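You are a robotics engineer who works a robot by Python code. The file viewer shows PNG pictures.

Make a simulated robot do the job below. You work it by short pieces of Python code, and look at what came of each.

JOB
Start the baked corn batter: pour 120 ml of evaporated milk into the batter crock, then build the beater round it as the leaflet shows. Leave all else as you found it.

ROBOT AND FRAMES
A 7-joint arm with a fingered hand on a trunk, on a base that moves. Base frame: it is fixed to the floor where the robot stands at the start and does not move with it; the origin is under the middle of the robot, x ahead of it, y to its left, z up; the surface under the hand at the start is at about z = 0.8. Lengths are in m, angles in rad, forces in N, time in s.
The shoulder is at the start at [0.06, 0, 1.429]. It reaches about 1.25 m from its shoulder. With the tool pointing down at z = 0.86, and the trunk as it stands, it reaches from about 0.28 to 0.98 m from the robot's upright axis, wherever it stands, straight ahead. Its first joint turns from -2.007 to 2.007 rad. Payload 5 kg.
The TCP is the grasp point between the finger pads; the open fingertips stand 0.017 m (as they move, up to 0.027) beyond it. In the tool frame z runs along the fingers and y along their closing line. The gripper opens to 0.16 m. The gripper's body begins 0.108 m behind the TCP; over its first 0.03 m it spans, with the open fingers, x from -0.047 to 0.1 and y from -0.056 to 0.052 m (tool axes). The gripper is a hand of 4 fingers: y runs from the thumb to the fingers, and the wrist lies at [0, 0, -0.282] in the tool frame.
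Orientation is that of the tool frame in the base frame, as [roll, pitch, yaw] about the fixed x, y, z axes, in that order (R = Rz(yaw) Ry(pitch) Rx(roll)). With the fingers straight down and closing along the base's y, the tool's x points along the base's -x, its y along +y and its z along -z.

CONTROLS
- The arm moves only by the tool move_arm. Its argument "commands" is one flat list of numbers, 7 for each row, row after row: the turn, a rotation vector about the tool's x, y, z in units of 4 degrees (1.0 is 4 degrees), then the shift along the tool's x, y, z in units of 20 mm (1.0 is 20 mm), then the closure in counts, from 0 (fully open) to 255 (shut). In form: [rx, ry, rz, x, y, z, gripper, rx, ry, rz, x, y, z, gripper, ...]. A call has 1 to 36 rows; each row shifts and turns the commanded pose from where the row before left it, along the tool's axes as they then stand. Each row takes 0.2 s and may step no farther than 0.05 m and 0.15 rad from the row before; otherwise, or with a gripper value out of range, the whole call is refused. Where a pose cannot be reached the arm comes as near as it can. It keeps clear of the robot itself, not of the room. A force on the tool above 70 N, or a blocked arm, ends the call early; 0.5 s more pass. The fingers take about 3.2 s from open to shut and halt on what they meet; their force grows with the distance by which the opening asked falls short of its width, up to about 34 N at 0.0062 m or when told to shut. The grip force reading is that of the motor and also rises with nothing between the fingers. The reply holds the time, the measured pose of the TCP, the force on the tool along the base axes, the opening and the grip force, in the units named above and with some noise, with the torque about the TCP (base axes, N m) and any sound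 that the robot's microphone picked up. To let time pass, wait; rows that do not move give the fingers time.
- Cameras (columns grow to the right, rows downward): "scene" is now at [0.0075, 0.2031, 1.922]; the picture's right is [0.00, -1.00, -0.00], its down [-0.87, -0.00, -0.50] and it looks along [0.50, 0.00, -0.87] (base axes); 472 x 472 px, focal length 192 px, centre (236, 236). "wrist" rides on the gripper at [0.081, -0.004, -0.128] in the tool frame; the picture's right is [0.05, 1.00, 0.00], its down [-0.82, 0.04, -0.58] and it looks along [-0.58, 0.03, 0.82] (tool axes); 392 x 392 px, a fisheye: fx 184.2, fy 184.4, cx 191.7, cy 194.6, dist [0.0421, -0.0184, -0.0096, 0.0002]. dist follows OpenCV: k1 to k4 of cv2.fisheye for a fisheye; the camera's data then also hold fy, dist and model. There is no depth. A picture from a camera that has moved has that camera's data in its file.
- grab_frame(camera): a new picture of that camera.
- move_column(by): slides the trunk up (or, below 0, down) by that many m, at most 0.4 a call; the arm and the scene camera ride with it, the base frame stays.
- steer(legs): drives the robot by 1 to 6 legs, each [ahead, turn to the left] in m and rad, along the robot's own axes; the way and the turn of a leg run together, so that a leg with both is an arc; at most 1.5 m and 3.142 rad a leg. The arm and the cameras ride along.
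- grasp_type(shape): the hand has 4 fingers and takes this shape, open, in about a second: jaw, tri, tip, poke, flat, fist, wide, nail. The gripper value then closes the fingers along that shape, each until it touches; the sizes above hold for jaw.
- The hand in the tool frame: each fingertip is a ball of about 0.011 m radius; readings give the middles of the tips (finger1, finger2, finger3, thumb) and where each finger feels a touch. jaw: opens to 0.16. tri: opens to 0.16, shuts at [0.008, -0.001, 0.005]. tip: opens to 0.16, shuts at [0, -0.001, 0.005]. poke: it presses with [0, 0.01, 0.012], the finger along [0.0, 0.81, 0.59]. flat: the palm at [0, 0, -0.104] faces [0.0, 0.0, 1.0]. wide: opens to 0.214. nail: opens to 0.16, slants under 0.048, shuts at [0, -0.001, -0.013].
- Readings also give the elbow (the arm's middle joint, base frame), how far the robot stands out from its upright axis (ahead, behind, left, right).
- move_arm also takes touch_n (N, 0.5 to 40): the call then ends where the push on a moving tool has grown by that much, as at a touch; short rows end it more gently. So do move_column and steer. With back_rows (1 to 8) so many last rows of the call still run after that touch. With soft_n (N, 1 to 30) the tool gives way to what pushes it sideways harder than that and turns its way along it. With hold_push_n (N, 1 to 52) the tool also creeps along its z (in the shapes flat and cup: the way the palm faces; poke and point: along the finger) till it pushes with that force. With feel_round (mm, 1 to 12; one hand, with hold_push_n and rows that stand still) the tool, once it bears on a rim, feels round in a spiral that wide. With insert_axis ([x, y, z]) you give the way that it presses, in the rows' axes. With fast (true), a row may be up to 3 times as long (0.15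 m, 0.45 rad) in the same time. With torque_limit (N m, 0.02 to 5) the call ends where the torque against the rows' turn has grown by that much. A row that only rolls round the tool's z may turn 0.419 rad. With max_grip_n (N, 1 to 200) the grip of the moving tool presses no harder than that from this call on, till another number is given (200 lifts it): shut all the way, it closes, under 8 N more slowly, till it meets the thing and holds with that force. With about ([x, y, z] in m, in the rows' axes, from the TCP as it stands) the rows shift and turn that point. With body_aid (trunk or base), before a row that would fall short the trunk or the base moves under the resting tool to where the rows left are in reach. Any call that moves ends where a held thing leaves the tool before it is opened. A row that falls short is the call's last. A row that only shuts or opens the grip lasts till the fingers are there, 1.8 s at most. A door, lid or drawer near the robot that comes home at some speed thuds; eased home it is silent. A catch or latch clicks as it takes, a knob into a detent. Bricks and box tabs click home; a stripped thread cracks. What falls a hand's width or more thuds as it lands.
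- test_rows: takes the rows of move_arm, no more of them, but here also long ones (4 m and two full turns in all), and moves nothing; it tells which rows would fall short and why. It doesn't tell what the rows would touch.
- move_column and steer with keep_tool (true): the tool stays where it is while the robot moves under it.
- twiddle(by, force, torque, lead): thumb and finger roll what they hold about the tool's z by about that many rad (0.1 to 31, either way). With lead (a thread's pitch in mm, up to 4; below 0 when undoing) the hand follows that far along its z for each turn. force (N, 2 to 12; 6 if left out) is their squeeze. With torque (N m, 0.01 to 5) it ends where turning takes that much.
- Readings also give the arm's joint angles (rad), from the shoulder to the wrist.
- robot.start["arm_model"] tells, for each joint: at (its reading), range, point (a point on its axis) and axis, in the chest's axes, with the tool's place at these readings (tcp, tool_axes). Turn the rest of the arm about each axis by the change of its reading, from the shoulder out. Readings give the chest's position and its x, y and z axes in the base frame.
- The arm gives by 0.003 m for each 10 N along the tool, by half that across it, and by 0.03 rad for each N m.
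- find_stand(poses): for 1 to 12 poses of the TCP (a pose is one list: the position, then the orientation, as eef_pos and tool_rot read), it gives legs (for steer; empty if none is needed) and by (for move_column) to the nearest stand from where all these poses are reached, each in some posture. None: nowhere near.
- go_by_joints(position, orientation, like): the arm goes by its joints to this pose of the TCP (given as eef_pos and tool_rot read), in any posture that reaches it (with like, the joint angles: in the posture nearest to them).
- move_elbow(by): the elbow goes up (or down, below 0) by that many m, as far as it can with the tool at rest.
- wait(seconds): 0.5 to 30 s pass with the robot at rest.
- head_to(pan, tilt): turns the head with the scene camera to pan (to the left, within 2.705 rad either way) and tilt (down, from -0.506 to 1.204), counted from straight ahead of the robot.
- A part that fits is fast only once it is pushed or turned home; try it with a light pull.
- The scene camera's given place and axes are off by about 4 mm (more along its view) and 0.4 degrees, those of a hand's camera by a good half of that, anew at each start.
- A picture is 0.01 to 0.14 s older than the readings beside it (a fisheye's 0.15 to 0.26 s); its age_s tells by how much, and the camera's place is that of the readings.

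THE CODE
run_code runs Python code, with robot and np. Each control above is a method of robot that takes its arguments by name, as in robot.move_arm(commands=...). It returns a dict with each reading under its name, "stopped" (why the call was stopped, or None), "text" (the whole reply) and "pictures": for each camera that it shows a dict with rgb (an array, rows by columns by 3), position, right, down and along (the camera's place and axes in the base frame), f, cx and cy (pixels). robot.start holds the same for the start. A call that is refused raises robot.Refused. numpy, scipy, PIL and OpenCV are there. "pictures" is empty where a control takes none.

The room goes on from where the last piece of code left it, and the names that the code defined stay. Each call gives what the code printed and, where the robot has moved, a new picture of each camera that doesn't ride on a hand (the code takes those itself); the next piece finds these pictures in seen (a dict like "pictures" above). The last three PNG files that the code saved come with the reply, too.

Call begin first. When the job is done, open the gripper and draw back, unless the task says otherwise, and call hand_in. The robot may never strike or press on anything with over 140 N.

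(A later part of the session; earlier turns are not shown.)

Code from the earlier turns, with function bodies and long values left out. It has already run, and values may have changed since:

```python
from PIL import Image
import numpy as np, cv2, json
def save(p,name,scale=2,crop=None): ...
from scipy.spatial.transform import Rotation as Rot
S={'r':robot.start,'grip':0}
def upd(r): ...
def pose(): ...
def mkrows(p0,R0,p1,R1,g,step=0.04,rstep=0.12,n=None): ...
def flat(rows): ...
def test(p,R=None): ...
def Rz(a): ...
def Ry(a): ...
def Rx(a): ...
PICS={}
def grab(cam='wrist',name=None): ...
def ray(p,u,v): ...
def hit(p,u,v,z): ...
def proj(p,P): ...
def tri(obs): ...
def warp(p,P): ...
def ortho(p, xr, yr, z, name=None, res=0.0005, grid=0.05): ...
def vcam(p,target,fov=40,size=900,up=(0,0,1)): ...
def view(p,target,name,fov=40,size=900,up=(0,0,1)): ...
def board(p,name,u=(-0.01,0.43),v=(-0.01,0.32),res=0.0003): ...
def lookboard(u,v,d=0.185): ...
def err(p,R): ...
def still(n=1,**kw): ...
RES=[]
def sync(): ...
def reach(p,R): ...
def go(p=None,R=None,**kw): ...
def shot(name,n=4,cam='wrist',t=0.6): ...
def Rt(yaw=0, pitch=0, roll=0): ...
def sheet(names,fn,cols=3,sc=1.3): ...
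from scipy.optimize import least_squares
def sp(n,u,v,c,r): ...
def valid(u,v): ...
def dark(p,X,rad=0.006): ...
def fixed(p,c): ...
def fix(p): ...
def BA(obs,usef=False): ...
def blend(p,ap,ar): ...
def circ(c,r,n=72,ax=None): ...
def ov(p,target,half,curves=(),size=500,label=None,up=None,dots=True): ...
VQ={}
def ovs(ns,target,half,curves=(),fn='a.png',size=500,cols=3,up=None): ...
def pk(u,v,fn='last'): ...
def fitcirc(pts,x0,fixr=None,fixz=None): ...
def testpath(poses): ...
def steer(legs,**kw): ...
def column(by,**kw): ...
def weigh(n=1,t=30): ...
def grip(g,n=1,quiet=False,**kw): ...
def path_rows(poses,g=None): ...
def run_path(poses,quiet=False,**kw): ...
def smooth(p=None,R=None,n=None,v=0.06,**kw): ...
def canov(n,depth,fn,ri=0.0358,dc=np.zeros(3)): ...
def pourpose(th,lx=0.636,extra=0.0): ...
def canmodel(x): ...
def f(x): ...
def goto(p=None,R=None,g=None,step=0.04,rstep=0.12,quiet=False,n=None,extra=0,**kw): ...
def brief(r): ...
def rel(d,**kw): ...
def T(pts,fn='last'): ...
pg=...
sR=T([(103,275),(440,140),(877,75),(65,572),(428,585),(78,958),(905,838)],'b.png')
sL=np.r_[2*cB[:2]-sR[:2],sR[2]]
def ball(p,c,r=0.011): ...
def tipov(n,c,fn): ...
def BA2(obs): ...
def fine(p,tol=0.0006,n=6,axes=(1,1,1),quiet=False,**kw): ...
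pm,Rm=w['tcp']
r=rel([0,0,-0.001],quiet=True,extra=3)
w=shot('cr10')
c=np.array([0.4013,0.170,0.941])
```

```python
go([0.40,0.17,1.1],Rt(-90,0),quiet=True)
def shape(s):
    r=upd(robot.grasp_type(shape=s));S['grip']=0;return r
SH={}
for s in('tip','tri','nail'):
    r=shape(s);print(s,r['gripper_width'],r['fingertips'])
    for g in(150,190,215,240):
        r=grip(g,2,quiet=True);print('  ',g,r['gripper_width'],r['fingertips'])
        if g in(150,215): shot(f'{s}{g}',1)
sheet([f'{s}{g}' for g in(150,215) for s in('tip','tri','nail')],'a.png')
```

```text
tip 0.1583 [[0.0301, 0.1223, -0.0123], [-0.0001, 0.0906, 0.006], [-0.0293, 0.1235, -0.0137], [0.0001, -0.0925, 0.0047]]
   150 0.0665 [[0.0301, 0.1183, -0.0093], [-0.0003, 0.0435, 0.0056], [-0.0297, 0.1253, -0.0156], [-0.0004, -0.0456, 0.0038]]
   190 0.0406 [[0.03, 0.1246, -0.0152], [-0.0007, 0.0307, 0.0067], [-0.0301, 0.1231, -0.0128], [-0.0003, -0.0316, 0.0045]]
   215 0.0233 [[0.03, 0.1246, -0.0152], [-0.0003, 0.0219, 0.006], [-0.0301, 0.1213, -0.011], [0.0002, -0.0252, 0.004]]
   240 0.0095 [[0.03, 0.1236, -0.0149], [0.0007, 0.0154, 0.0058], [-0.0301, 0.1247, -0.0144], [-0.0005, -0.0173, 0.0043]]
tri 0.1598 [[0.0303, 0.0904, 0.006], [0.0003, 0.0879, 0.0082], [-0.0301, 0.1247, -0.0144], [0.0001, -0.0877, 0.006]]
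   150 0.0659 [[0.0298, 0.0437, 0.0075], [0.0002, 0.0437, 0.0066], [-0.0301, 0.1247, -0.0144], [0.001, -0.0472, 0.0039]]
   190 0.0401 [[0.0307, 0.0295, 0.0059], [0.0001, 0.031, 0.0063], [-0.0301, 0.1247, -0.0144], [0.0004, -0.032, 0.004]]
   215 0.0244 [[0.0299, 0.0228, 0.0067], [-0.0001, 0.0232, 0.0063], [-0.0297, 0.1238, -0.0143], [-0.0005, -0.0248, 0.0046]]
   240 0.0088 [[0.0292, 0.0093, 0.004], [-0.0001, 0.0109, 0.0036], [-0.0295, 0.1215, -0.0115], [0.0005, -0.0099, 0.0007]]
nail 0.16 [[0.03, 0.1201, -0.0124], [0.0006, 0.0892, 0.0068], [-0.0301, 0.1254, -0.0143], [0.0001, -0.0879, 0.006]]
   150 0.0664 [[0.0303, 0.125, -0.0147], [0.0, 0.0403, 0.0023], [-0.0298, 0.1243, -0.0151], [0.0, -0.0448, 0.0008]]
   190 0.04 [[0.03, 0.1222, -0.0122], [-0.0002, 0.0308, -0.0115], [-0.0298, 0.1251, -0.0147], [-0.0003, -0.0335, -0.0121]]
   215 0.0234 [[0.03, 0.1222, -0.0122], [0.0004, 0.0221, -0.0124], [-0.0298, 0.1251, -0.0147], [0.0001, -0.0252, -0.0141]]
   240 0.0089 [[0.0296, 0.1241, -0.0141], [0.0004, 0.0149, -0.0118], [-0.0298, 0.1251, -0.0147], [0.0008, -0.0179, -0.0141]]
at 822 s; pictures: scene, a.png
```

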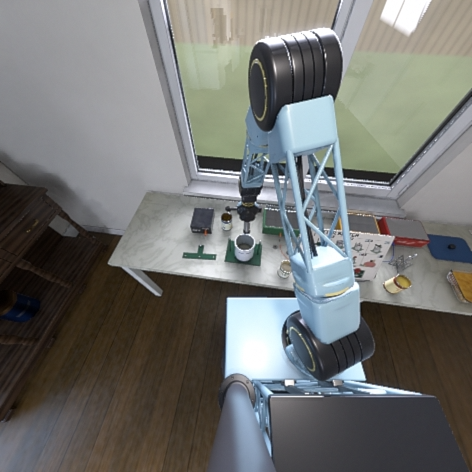

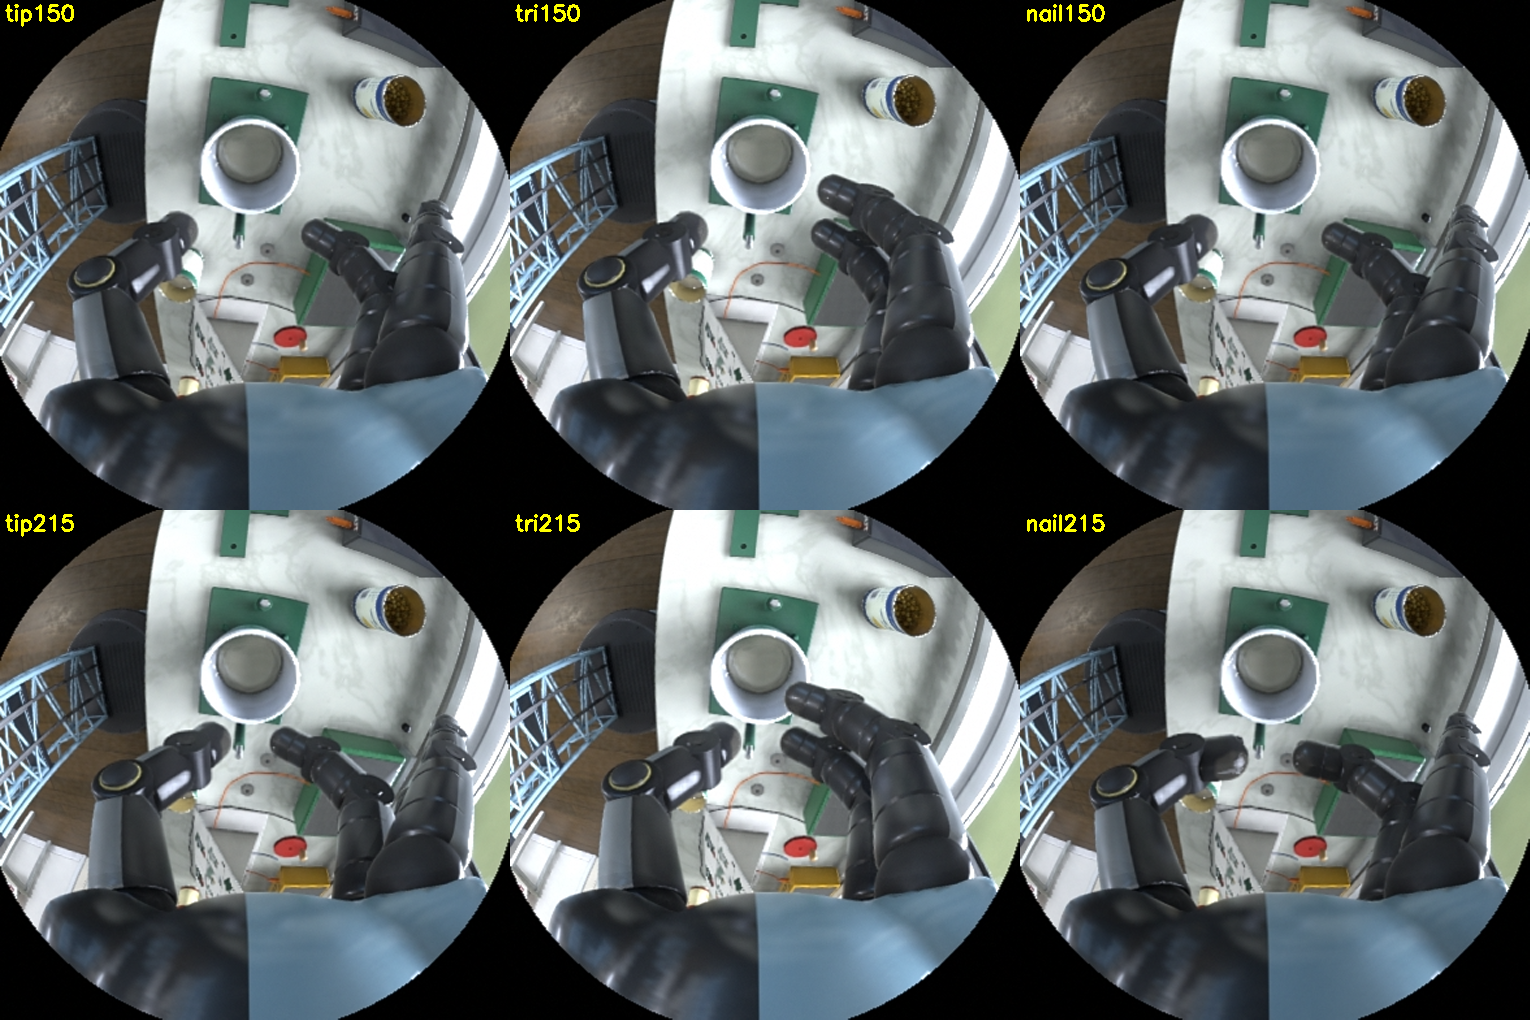

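```python
shape('tip');grip(150,1,quiet=True)
go([0.38,0.1,1.2],Rt(-90),quiet=True)
go([0.33,-0.78,1.2],Rt(-90),quiet=True)
vs=[((0.335,-0.79,1.06),-90,0),((0.28,-0.80,1.04),-180,-15),((0.30,-0.78,1.04),-135,0)]
for i,(p,y,pt) in enumerate(vs):
    go(p,Rt(y,pt),quiet=True);shot(f'da{i}');print(RES[-1],S['r']['joint angles'])
D=np.array([0.337,-0.789,0.966])
ovs(['da0','da1','da2','d1','t5','t6'],D-[0,0,0.06],0.09,[D],'a.png',520,3)
testpath([([0.337,-0.789,1.0],Rt(-90)),([0.337,-0.789,0.91],Rt(-90))])
```

```text
[-1.4 -1.6 -1.9  5.   0.6  0.2] [1.011, 1.309, -0.148, 0.749, 0.162, 1.094, -1.101]
[ 0.2 -2.  -1.9  4.4  1.8 -7.8] [1.079, 1.236, -0.246, 1.011, 0.621, 0.888, 0.052]
[-0.2 -1.4 -2.5  7.5 -5.2  1.6] [0.972, 1.278, -0.29, 0.897, 0.337, 1.009, -0.433]
3 every row is in reach
fingertips at the last pose, as now bent (base frame): [[0.46, -0.76, 0.921], [0.381, -0.789, 0.902], [0.462, -0.82, 0.923], [0.291, -0.789, 0.904]]
at 840 s; pictures: scene, a.png
```

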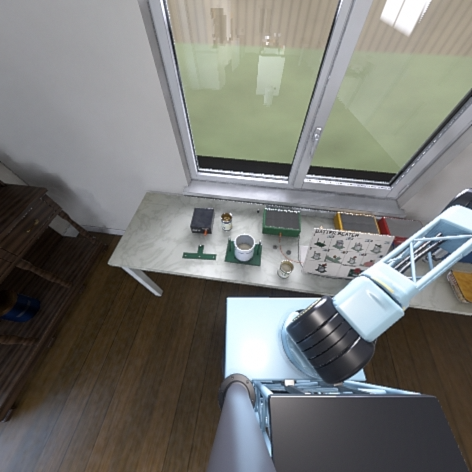

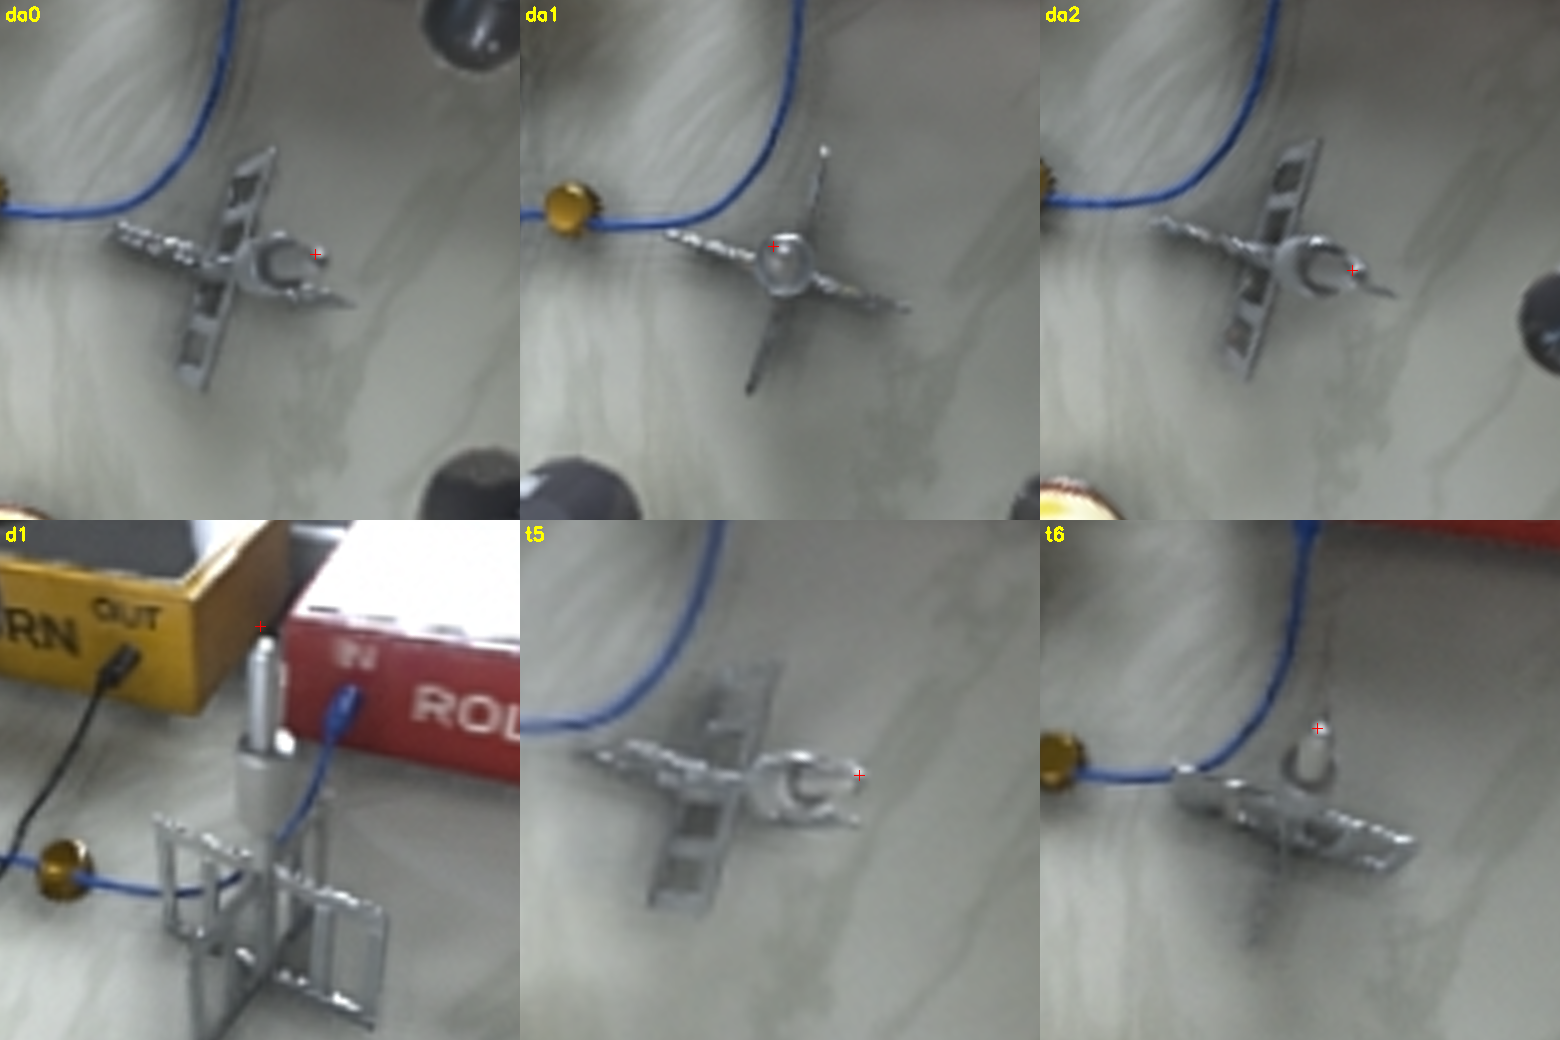

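```python
tipD=T([(314,262),(781,258),(1352,273),(264,640),(853,775),(1321,730)],'a.png')
hubD=T([(285,264),(784,264),(1322,268),(265,746),(803,781),(1309,766)],'a.png')
b1=T([(158,818),(120,228),(668,234),(1160,220),(1180,768)],'a.png');b2=T([(388,910),(354,304),(908,310),(1396,294),(1418,843)],'a.png');print(np.linalg.norm(b1-b2),(b1+b2)/2)
go([hubD[0],hubD[1],1.0],Rt(-90),quiet=True);shot('da3')
def dash(c,z0=0.80):
    return [circ([c[0],c[1],z0+0.127],0.010,36),circ([c[0],c[1],z0+0.097],0.010,36),circ([c[0],c[1],z0+0.160],0.004,24)]
ovs(['da3','d1'],hubD,0.045,dash(hubD),'b.png',700)
```

```text
[ 0.336  -0.7903  0.9616] [3.9 7.2 0.2 0.9 5.2 6.3]
[ 0.3356 -0.7913  0.923 ] [5.1 3.4 3.2 2.3 4.1 5.8]
[ 0.3502 -0.7444  0.868 ] [0.3 1.2 2.7 2.6 3.8]
[ 0.3209 -0.8378  0.87  ] [2.5 0.7 3.1 0.5 3.9]
0.09797422828980434 [ 0.33556033 -0.79108292  0.86904452]
at 842 s; pictures: scene, b.png
```

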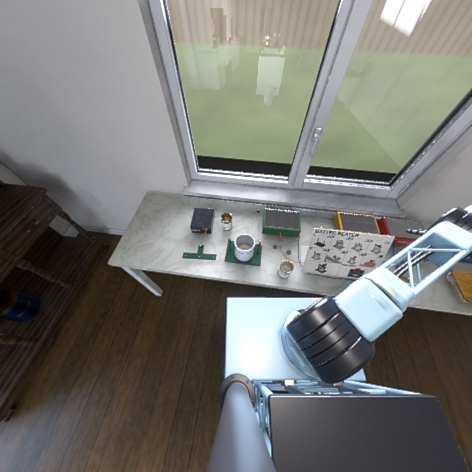

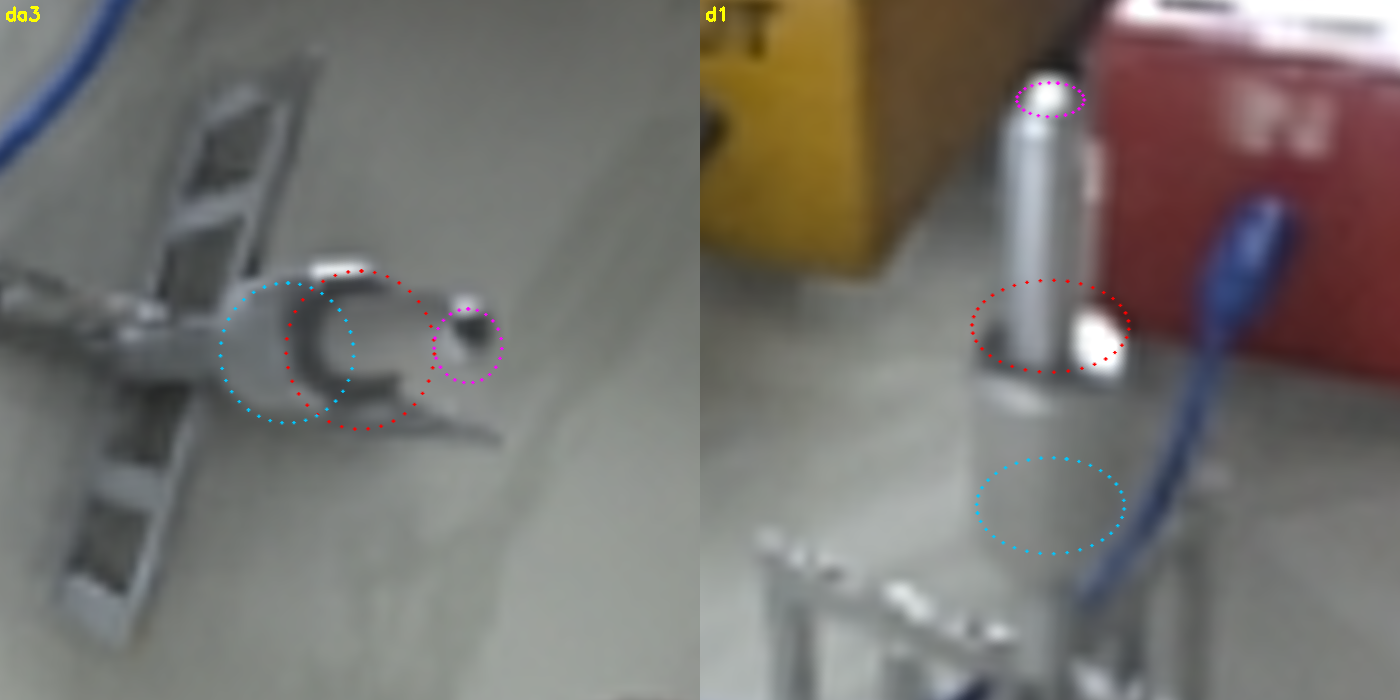

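```python
grip(195,1,quiet=True)
go([0.3365,-0.7910,0.975],step=0.01,quiet=True)
go([0.3365,-0.7910,0.943],step=0.005,quiet=True,touch_n=3)
fine([0.3368,-0.7910,0.943])
w=shot('da4');pm,Rm=w['tcp']
def axisline(n,z0,z1,x=0,y=0):
    pm,Rm=PICS[n]['tcp'];return np.array([pm+Rm@[x,y,z] for z in np.linspace(z0,z1,5)])
def dash(c,z0=0.80):
    return [circ([c[0],c[1],z0+0.122],0.010,36),circ([c[0],c[1],z0+0.093],0.010,36),circ([c[0],c[1],z0+0.1625],0.003,24)]
ovs(['da4'],pm,0.045,dash(pm)+[axisline('da4',-0.03,0.14)],'b.png',800,up=Rm[:,0])
```

```text
fine 5 [-0.3 -0.1 -0.1]
at 854 s; pictures: scene, b.png
```

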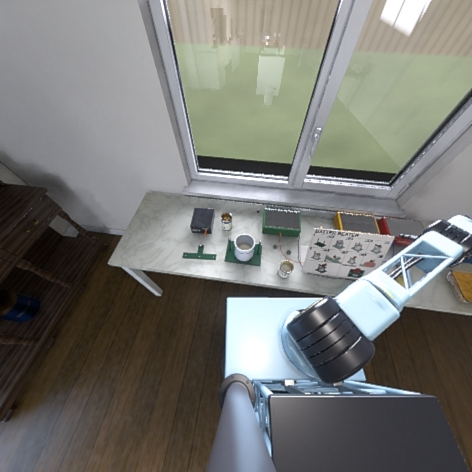

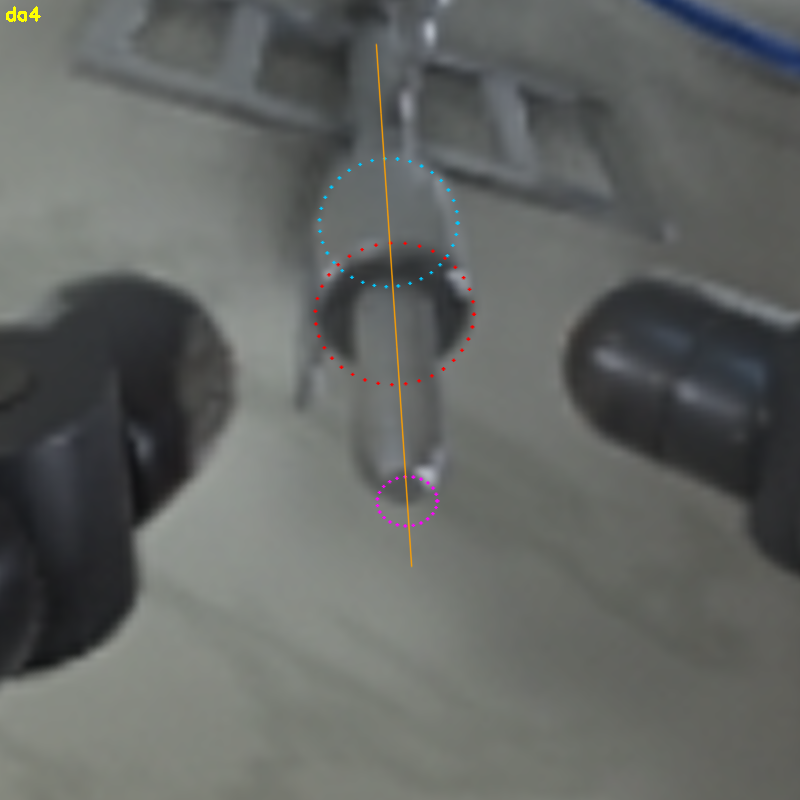

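```python
grip(222,2,quiet=True,max_grip_n=12)
grip(255,6,max_grip_n=12)
w=shot('da5',2)
smooth(S['cmd'][0]+[0,0,0.03],n=10);W=weigh(1,4)
w=shot('da6');pm,Rm=w['tcp'];brief(S['r'])
ovs(['da5','da6'],pm-[0,0,0.05],0.08,[axisline('da6',-0.03,0.14)],'b.png',750,up=Rm[:,0])
```

```text
time:858.5 | eef_pos:[0.3354, -0.792, 0.9418] | tool_rot:[-3.141, -0.005, 1.566] | wrist_force:[-0.2, 0.0, 0.3] | mean force:[0.17, 0.0, 0.01] | moment:[-0.03, 0.0, 0.01] | gripper_width:0.0063 | gripper_force:12.5
    ['touch: [-, [-0.0001, 0.0046, 0.0058], -, [-0.0001, -0.0059, 0.004]]']
   tips [[0.0299, 0.1019, 0.0017], [0.0007, 0.0124, 0.0054], [-0.0301, 0.0942, 0.0049], [0.0002, -0.0157, 0.0039]]
time:861.2 | eef_pos:[0.3365, -0.7895, 0.9736] | tool_rot:[-3.141, -0.005, 1.566] | wrist_force:[-0.7, 0.5, -1.5] | moment:[-0.02, 0.02, -0.02] | gripper_width:0.0063 | gripper_force:12.3
    ['touch: [-, [0.0, 0.0032, 0.0059], -, [-0.0013, -0.0055, 0.0044]]']
mean force [[-0.04, -0.11, -1.75]]
time:865.8 | eef_pos:[0.3365, -0.7896, 0.9735] | tool_rot:[-3.141, -0.005, 1.566] | wrist_force:[-0.2, 0.1, -2.7] | mean force:[-0.05, -0.15, -1.74] | moment:[-0.01, -0.03, -0.02] | gripper_width:0.0063 | gripper_force:12.3
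    ['touch: [-, [-0.0001, 0.0042, 0.0062], -, [-0.0006, -0.0056, 0.0039]]']
at 866 s; pictures: scene, b.png
```

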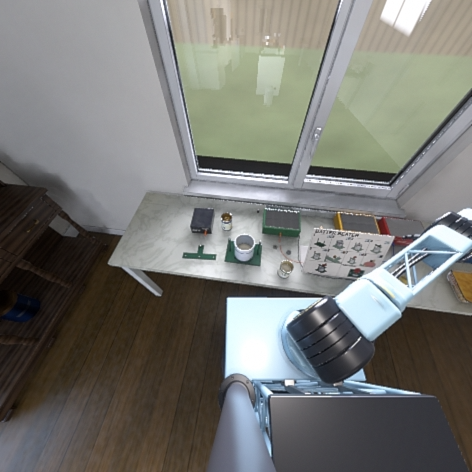

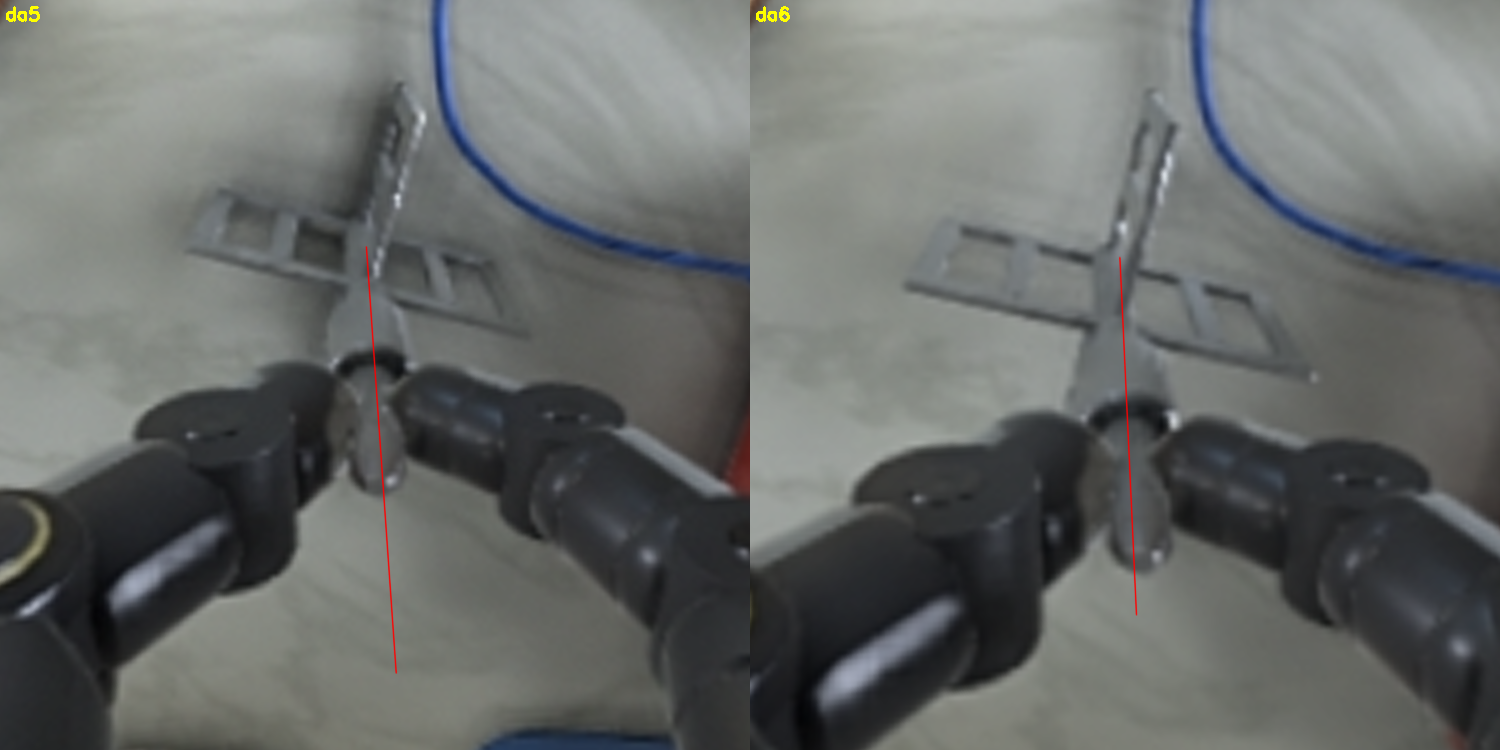

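```python
smooth([0.31,-0.78,1.15],quiet=True)
smooth([0.27,-0.62,1.27],quiet=True)
smooth([0.36,-0.2,1.27],quiet=True,v=0.08)
smooth([0.4013,0.170,1.25],Rt(-96.5),quiet=True,v=0.08)
smooth([0.4013,0.170,1.10])
w=shot('da7');pm,Rm=w['tcp'];brief(S['r']);print(S['r']['fingertips'])
CC=np.array([0.4013,0.170,0.941])
ovs(['da7'],pm-[0,0,0.08],0.09,[axisline('da7',-0.03,0.14),circ(CC,0.0595)],'b.png',1000,up=Rm[:,0])
```

```text
time:886.0 | eef_pos:[0.4047, 0.1684, 1.1013] | tool_rot:[-3.14, -0.004, 1.457] | wrist_force:[-0.7, 0.5, -2.4] | moment:[-0.02, 0.0, 0.0] | gripper_width:0.0069 | gripper_force:11.9
    ['touch: [-, [0.0006, 0.0048, 0.0054], -, [0.0, -0.0048, 0.0041]]']
time:886.6 | eef_pos:[0.4047, 0.1682, 1.1014] | tool_rot:[-3.14, -0.004, 1.457] | wrist_force:[-0.7, 0.5, -1.6] | mean force:[0.13, -0.25, -1.67] | moment:[-0.03, 0.0, 0.01] | gripper_width:0.0069 | gripper_force:11.3
    ['touch: [-, [0.0009, 0.0046, 0.006], -, [0.0, -0.0049, 0.004]]']
[[0.0299, 0.1019, 0.0017], [0.0007, 0.0124, 0.0054], [-0.0301, 0.0942, 0.0049], [-0.0003, -0.0151, 0.0032]]
at 887 s; pictures: scene, b.png
```

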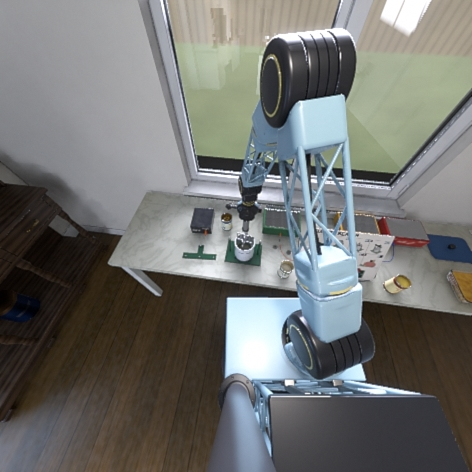

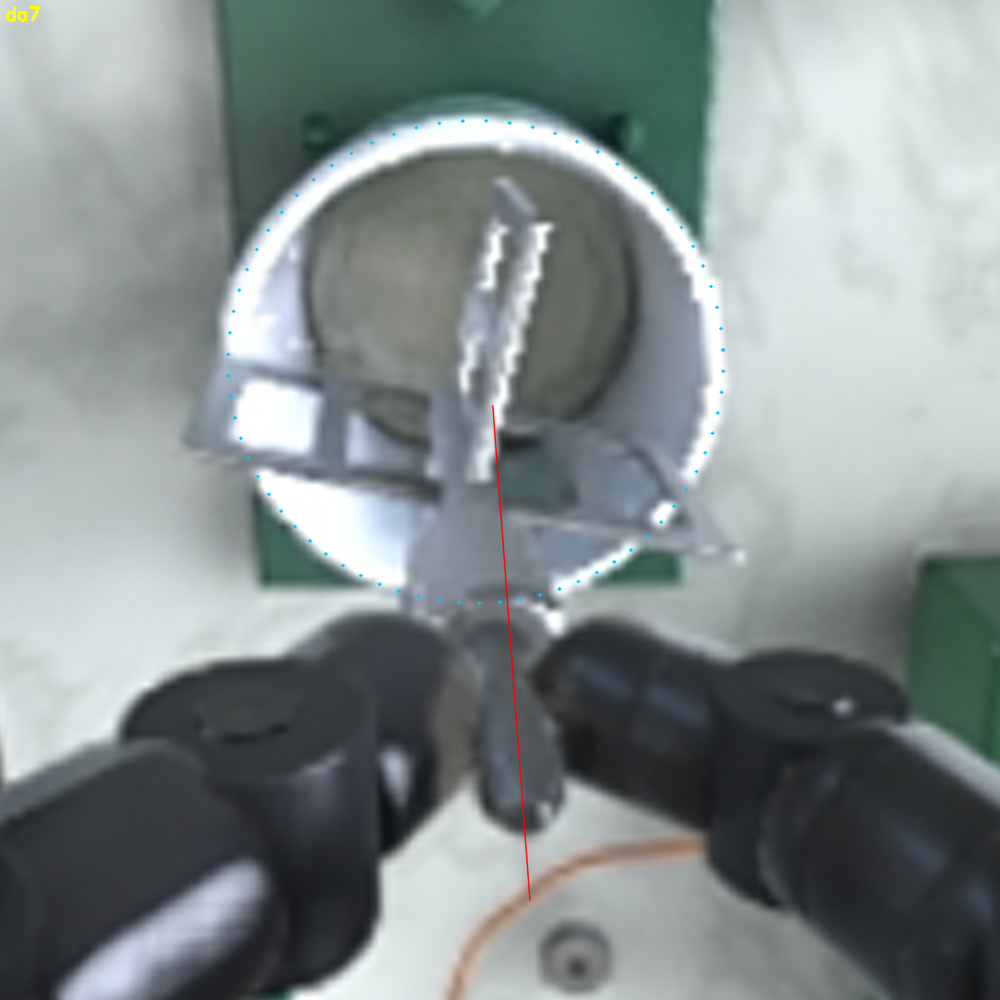

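```python
def fitpose(q,pts,pm,Rm,x0,prior=None):
    # pts: (model point, u, v); pose in tool frame: x[:3] rotvec (times R0), x[3:] origin
    def f(x):
        R=Rot.from_rotvec(x[:3]).as_matrix();r=[]
        for m,u,v in pts:
            X=pm+Rm@(x[3:6]+R@np.array(m));r+=list((proj(q,X)-[u,v])/q['f']*np.linalg.norm(X-q['position'])*1000)
        return np.r_[r,prior(x) if prior else []]
    s=least_squares(f,np.array(x0,float),x_scale=[.02,.02,.02,.001,.001,.001]);print(np.degrees(s.x[:3]).round(1),(s.x[3:]*1000).round(1),s.fun.round(1));return s.x
q=VQ['b.png'][0][0]
# model origin: grip point, z down (tool-like)
hs=0.0495
pts=[((0,-hs,0.068),185,440),((0,hs,0.068),742,556),((0,-hs,0.136),228,358),((hs,0,0.068),548,228),((hs,0,0.136),503,180),((0,0,-0.023),524,812)]
x=fitpose(q,pts,pm,Rm,[0,0,0.3,0,0,0.005],lambda x:(x[3:]-[0,-0.0005,0.005])*1000)
axD=Rot.from_rotvec(x[:3]).as_matrix()[:,2];print(axD)
def plumb(R,ax):
    a=R@ax;v=np.cross(a,[0,0,-1.]);return Rot.from_rotvec(v/np.linalg.norm(v)*np.arccos(-a[2])).as_matrix()@R
RD=plumb(Rt(-96.5),axD)
smooth([0.3995,0.171,1.10],RD);fine([0.4013,0.170,1.10],0.001)
w=shot('da8');pm,Rm=w['tcp']
ovs(['da8'],pm-[0,0,0.08],0.09,[np.array([[.4013,.170,z] for z in(0.82,1.12)]),circ(CC,0.0595),circ([.4013,.170,pm[2]-0.141],0.0495),circ([.4013,.170,pm[2]-0.073],0.0495)],'b.png',1000,up=Rm[:,0])
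```

```text
[ 3.6 -0.5 13.9] [ 1.2 -0.7  5.2] [ 0.   1.6 -0.9  0.7  0.8 -1.2 -0.8 -0.3  0.2  0.1  0.8  0.2  1.2 -0.2
  0.2]
[-0.00103137 -0.0632279   0.99799858]
time:888.3 | eef_pos:[0.4019, 0.17, 1.0991] | tool_rot:[3.081, -0.006, 1.459] | wrist_force:[0.3, -0.3, -2.5] | moment:[0.02, 0.01, 0.04] | gripper_width:0.0069 | gripper_force:12.0
    ['touch: [-, [0.0004, 0.0049, 0.0053], -, [-0.0002, -0.0045, 0.0035]]']
fine 0 [ 0.6  0.  -0.8]
at 889 s; pictures: scene, b.png
```

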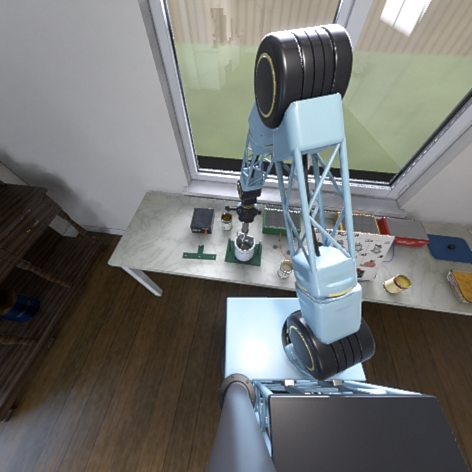

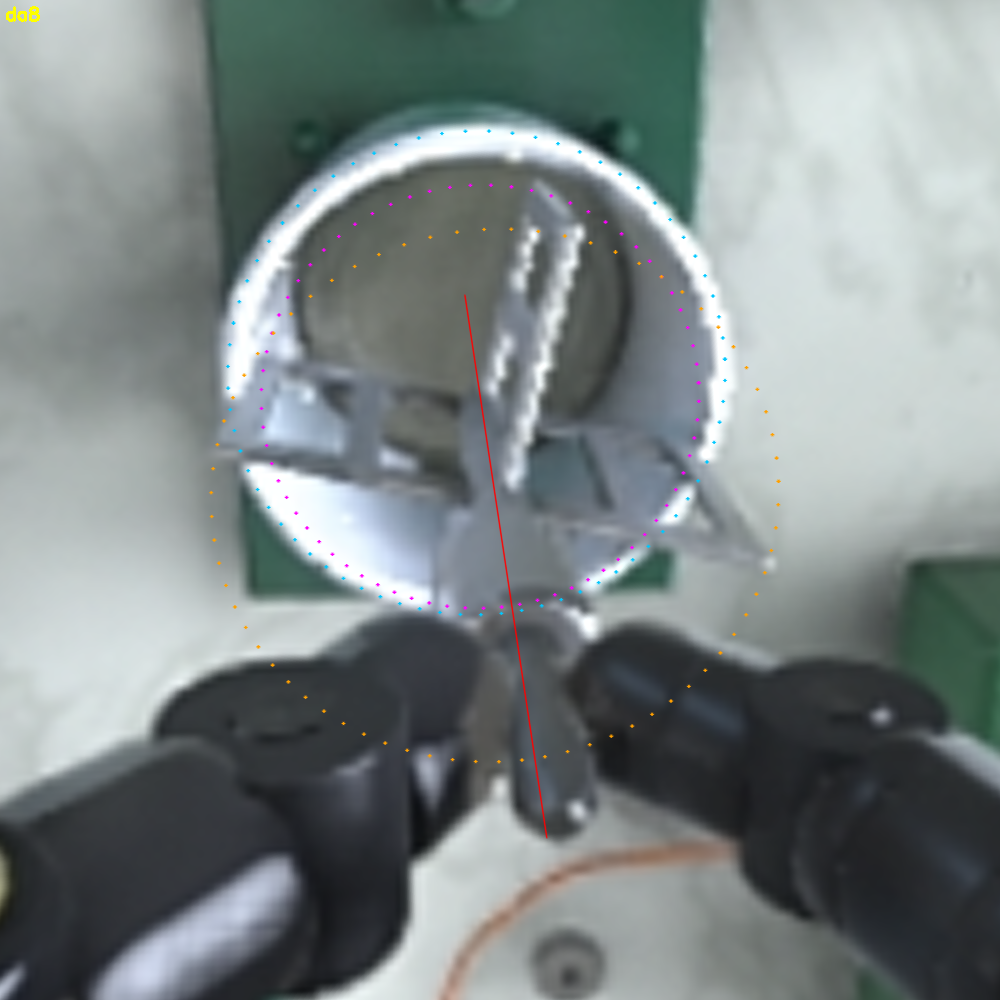

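```python
r=rel([0,0,-0.03],step=0.003,touch_n=2.5,quiet=True)
if not r['stopped']:
    r=rel([0,0,-0.098],step=0.005,touch_n=2.5)
if not r['stopped']:
    fine([0.4013,0.1697,0.972],0.0006)
    r=rel([0,0,-0.018],step=0.001,touch_n=2)
W=weigh(1,3)
w=shot('da9');pm,Rm=w['tcp'];brief(S['r'])
ovs(['da9'],pm-[0,0,0.04],0.09,[np.array([[.4013,.170,z] for z in(0.82,0.982)]),circ(CC,0.0595),circ([.4013,.170,pm[2]-0.073],0.0495)],'b.png',1000,up=Rm[:,0])
```

```text
time:896.5 | eef_pos:[0.4023, 0.1693, 0.9713] | tool_rot:[3.081, -0.004, 1.459] | wrist_force:[-0.4, 0.0, -2.0] | moment:[0.0, 0.0, 0.01] | gripper_width:0.0058 | gripper_force:12.0
    ['touch: [-, [0.0004, 0.0036, 0.0059], -, [-0.0005, -0.0063, 0.0039]]']
fine 3 [ 0.6 -0.6  0.3]
time:903.0 | eef_pos:[0.4024, 0.1692, 0.963] | tool_rot:[3.081, -0.004, 1.459] | wrist_force:[0.5, -0.2, -1.8] | moment:[0.02, 0.0, 0.0] | gripper_width:0.0053 | gripper_force:12.4
    ['touch: [-, [0.0001, 0.0052, 0.0061], -, [-0.0003, -0.0051, 0.004]]', "stopped in row 13: the force on the tool changed by as much as was asked; the commanded pose now lies on the row's line, as far along as the tool got"]
mean force [[-0.07, -0.05, -1.82]]
time:906.6 | eef_pos:[0.4031, 0.1691, 0.9631] | tool_rot:[3.081, -0.004, 1.459] | wrist_force:[-0.3, 0.8, -1.5] | mean force:[0.22, -0.29, -1.98] | moment:[-0.01, -0.03, -0.01] | gripper_width:0.0053 | gripper_force:11.6
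    ['touch: [-, [-0.0006, 0.0052, 0.0056], -, [0.0001, -0.0049, 0.0043]]']
at 907 s; pictures: scene, b.png
```

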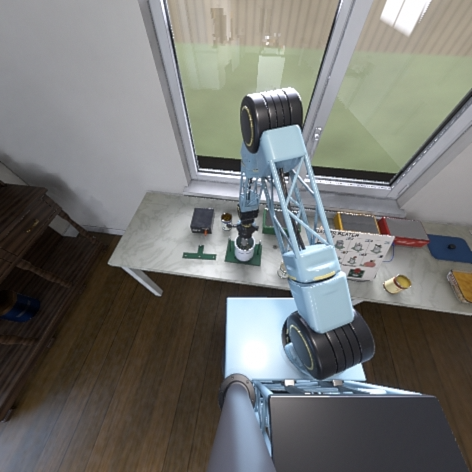

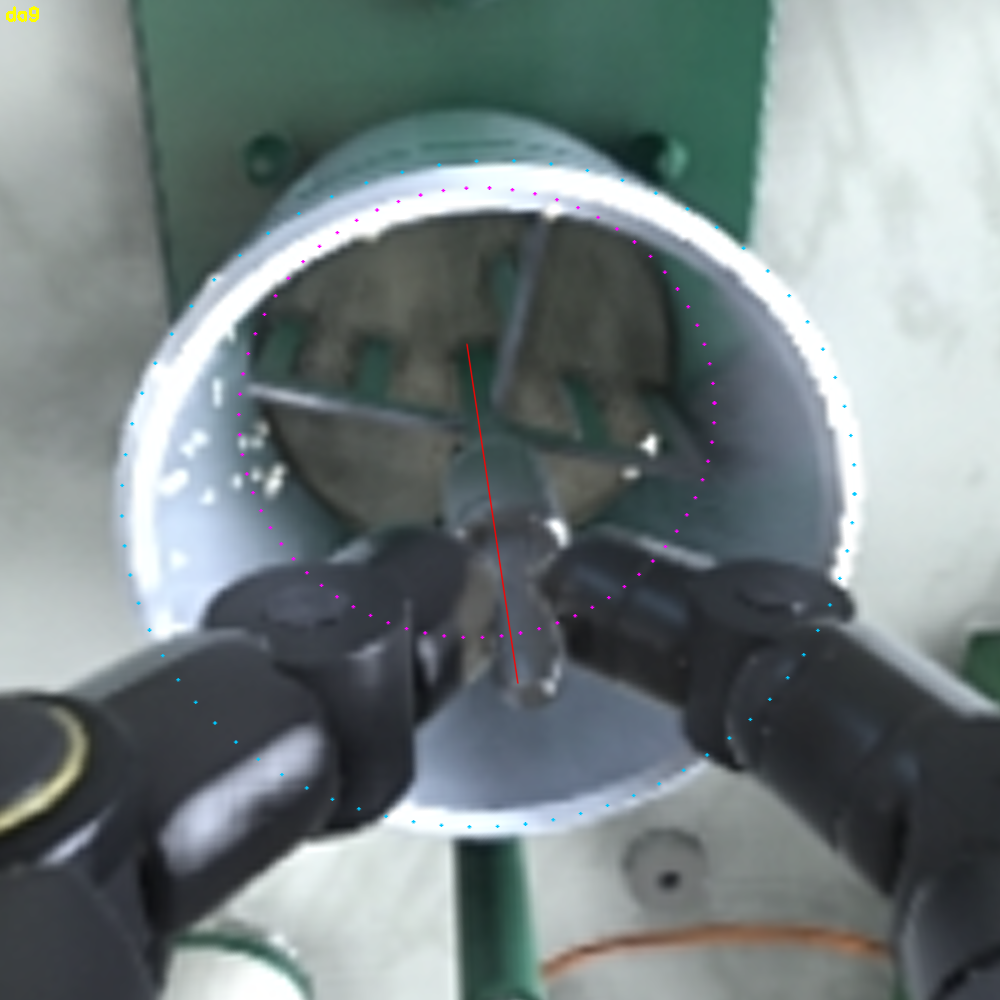

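```python
fine([0.4010,0.1695,0.9635],0.0006)
def settle(target=-0.5,dz=0.0007,n=8,t=1.5):
    for i in range(n):
        rel([0,0,-dz],quiet=True);r=upd(robot.wait(seconds=t));print(r['eef_pos'],r['mean force'],r['moment'],r['gripper_width'])
        if r['mean force'][2]>target:break
settle(-0.6)
```

```text
fine 5 [ 0.7 -1.5  1.1]
[0.4006, 0.1692, 0.9629] [-0.12, 0.12, -1.29] [0.01, -0.03, 0.02] 0.0052
[0.4006, 0.1694, 0.9627] [-0.19, -0.22, -0.14] [-0.01, 0.01, -0.03] 0.0052
at 916 s; pictures: scene
```

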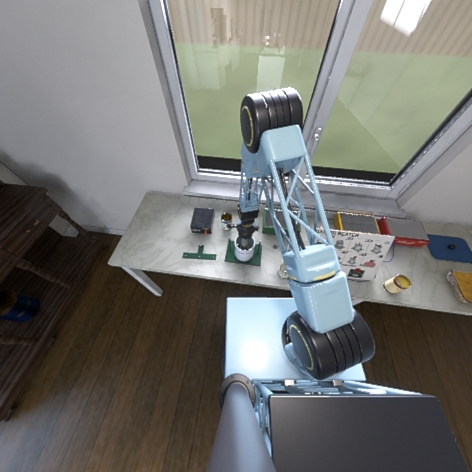

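```python
for g in(240,230,215,195): grip(g,2,quiet=True)
w=shot('da10',2)
go(S['cmd'][0]+[0,0,0.07],step=0.008,quiet=True)
vs=[((0.40,0.17,1.04),-96.5,0),((0.385,0.17,1.03),-186.5,0),((0.35,0.17,1.04),-186.5,-20),((0.42,0.17,1.03),-6.5,0)]
for i,(p,y,pt) in enumerate(vs):
    if i==3: go([0.40,0.17,1.05],Rt(-96.5),quiet=True)
    go(p,Rt(y,pt),quiet=True);shot(f'm{i}')
cD=np.array([0.4011,0.1697,0.982]);sL=np.array([0.4117,0.2593,0.978]);sR=np.array([0.3905,0.080,0.978])
ims=[np.hstack([ov(PICS[f'm{i}'],X,0.018,[X],380,f'm{i}',up=(1,0,0))['im'] for X in(sL,cD,sR)]) for i in range(4)]
def multi(ns,Xs,half,size,fn='a.png',curves=None,up=(1,0,0)):
    qs=[ov(PICS[n],X,half,curves(X) if curves else [X],size,n,up) for n in ns for X in Xs]
    VQ['last']=VQ[fn]=(qs,size,len(Xs))
    Image.fromarray(np.vstack([np.hstack([q['im'] for q in qs[i:i+len(Xs)]]) for i in range(0,len(qs),len(Xs))])).save(fn)
multi([f'm{i}' for i in range(4)],[sL,cD,sR],0.018,380)
save(PICS['m1'],'b.png',2.5)
```

```text
at 937 s; pictures: scene, a.png, b.png
```

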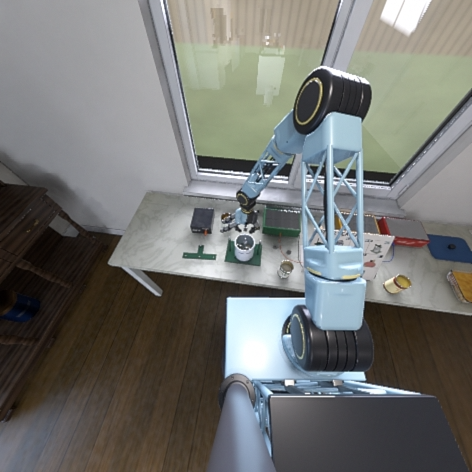

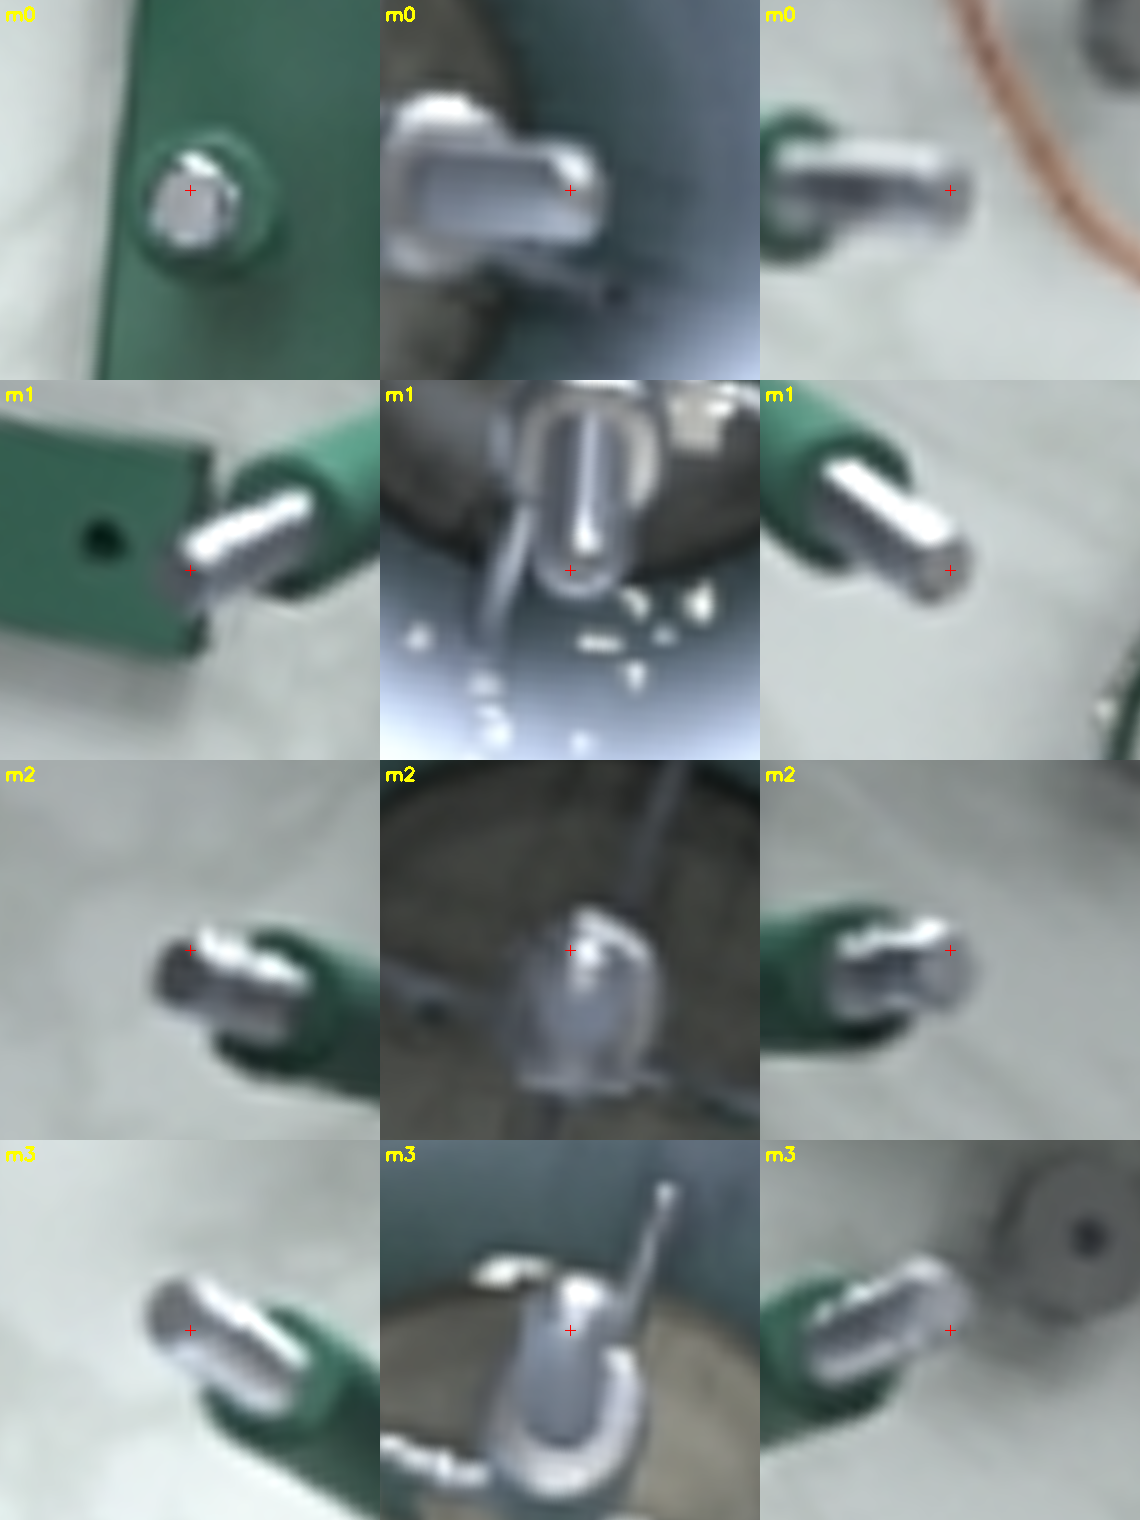

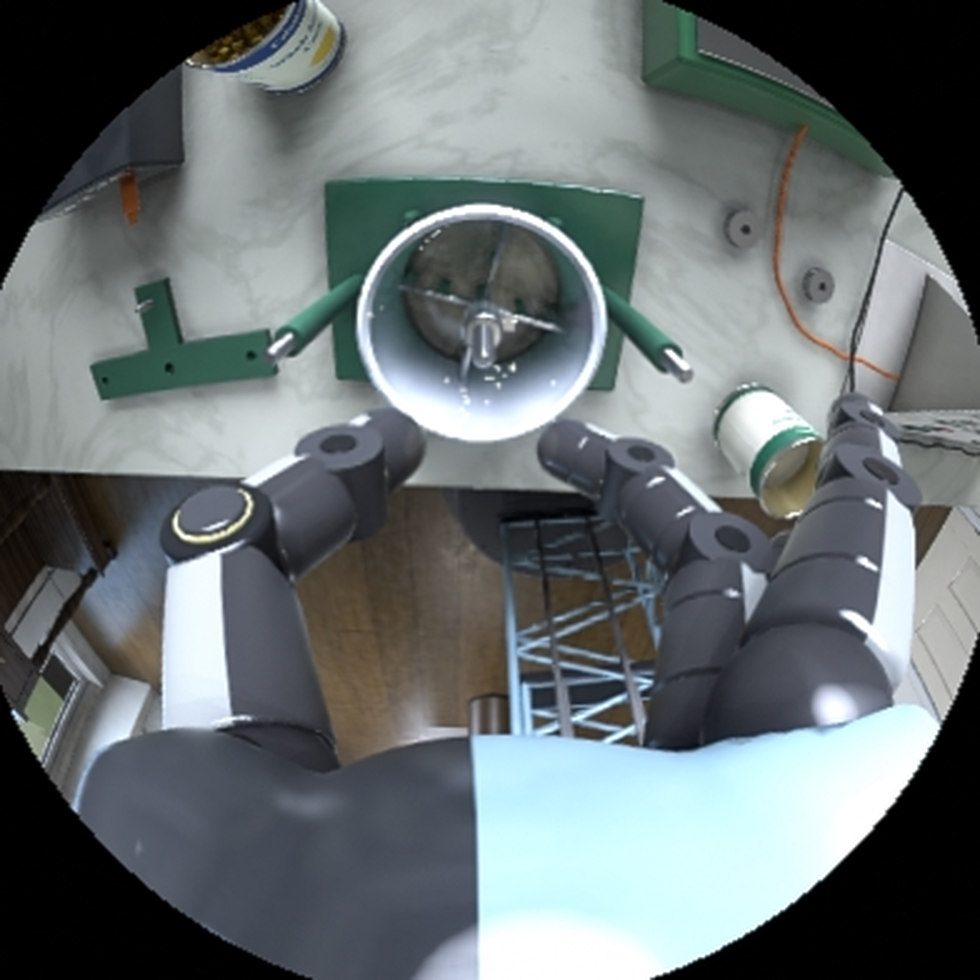

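```python
sL=T([(188,212),(190,568),(187,972),(178,1312)],'a.png');cD=T([(577,190),(581,567),(583,965),(575,1305)],'a.png');sR=T([(947,188),(937,569),(938,968),(935,1300)],'a.png')
print(np.linalg.norm(sL-sR),(sL+sR)/2-cD,np.degrees(np.arctan2(sR[0]-sL[0],sL[1]-sR[1])))
go([0.40,0.3,1.08],Rt(0),quiet=True)
shape('jaw')
go([0.40,0.456,1.05],Rt(45),quiet=True)
go([0.40,0.456,1.0],Rt(87.8),quiet=True);shot('br0');print(S['r']['joint angles'])
go([0.40,0.456,0.90],quiet=True,step=0.02,touch_n=4);shot('br1');print(S['r']['joint angles'])
ortho(PICS['br0'],(0.32,0.48),(0.31,0.60),0.811,'a.png',0.0002,0.02)
ortho(PICS['br1'],(0.32,0.48),(0.31,0.60),0.811,'b.png',0.0002,0.02)
save(PICS['br1'],'c.png',2.5)
```

```text
[0.411  0.2592 0.9794] [15.3 13.8 16.9 21.8]
[0.4014 0.1689 0.9832] [ 5.8  5.6 20.  19. ]
[0.3909 0.0825 0.9803] [ 0.9  8.1 24.8 18.5]
0.1778906361206931 [-0.00039761  0.0019024  -0.00333455] -6.475051505227201
[-0.197, 1.148, 0.696, 1.648, -1.023, 0.752, -1.674]
[-0.253, 1.293, 0.613, 1.566, -1.101, 0.667, -1.632]
at 948 s; pictures: scene, a.png, b.png, c.png
```

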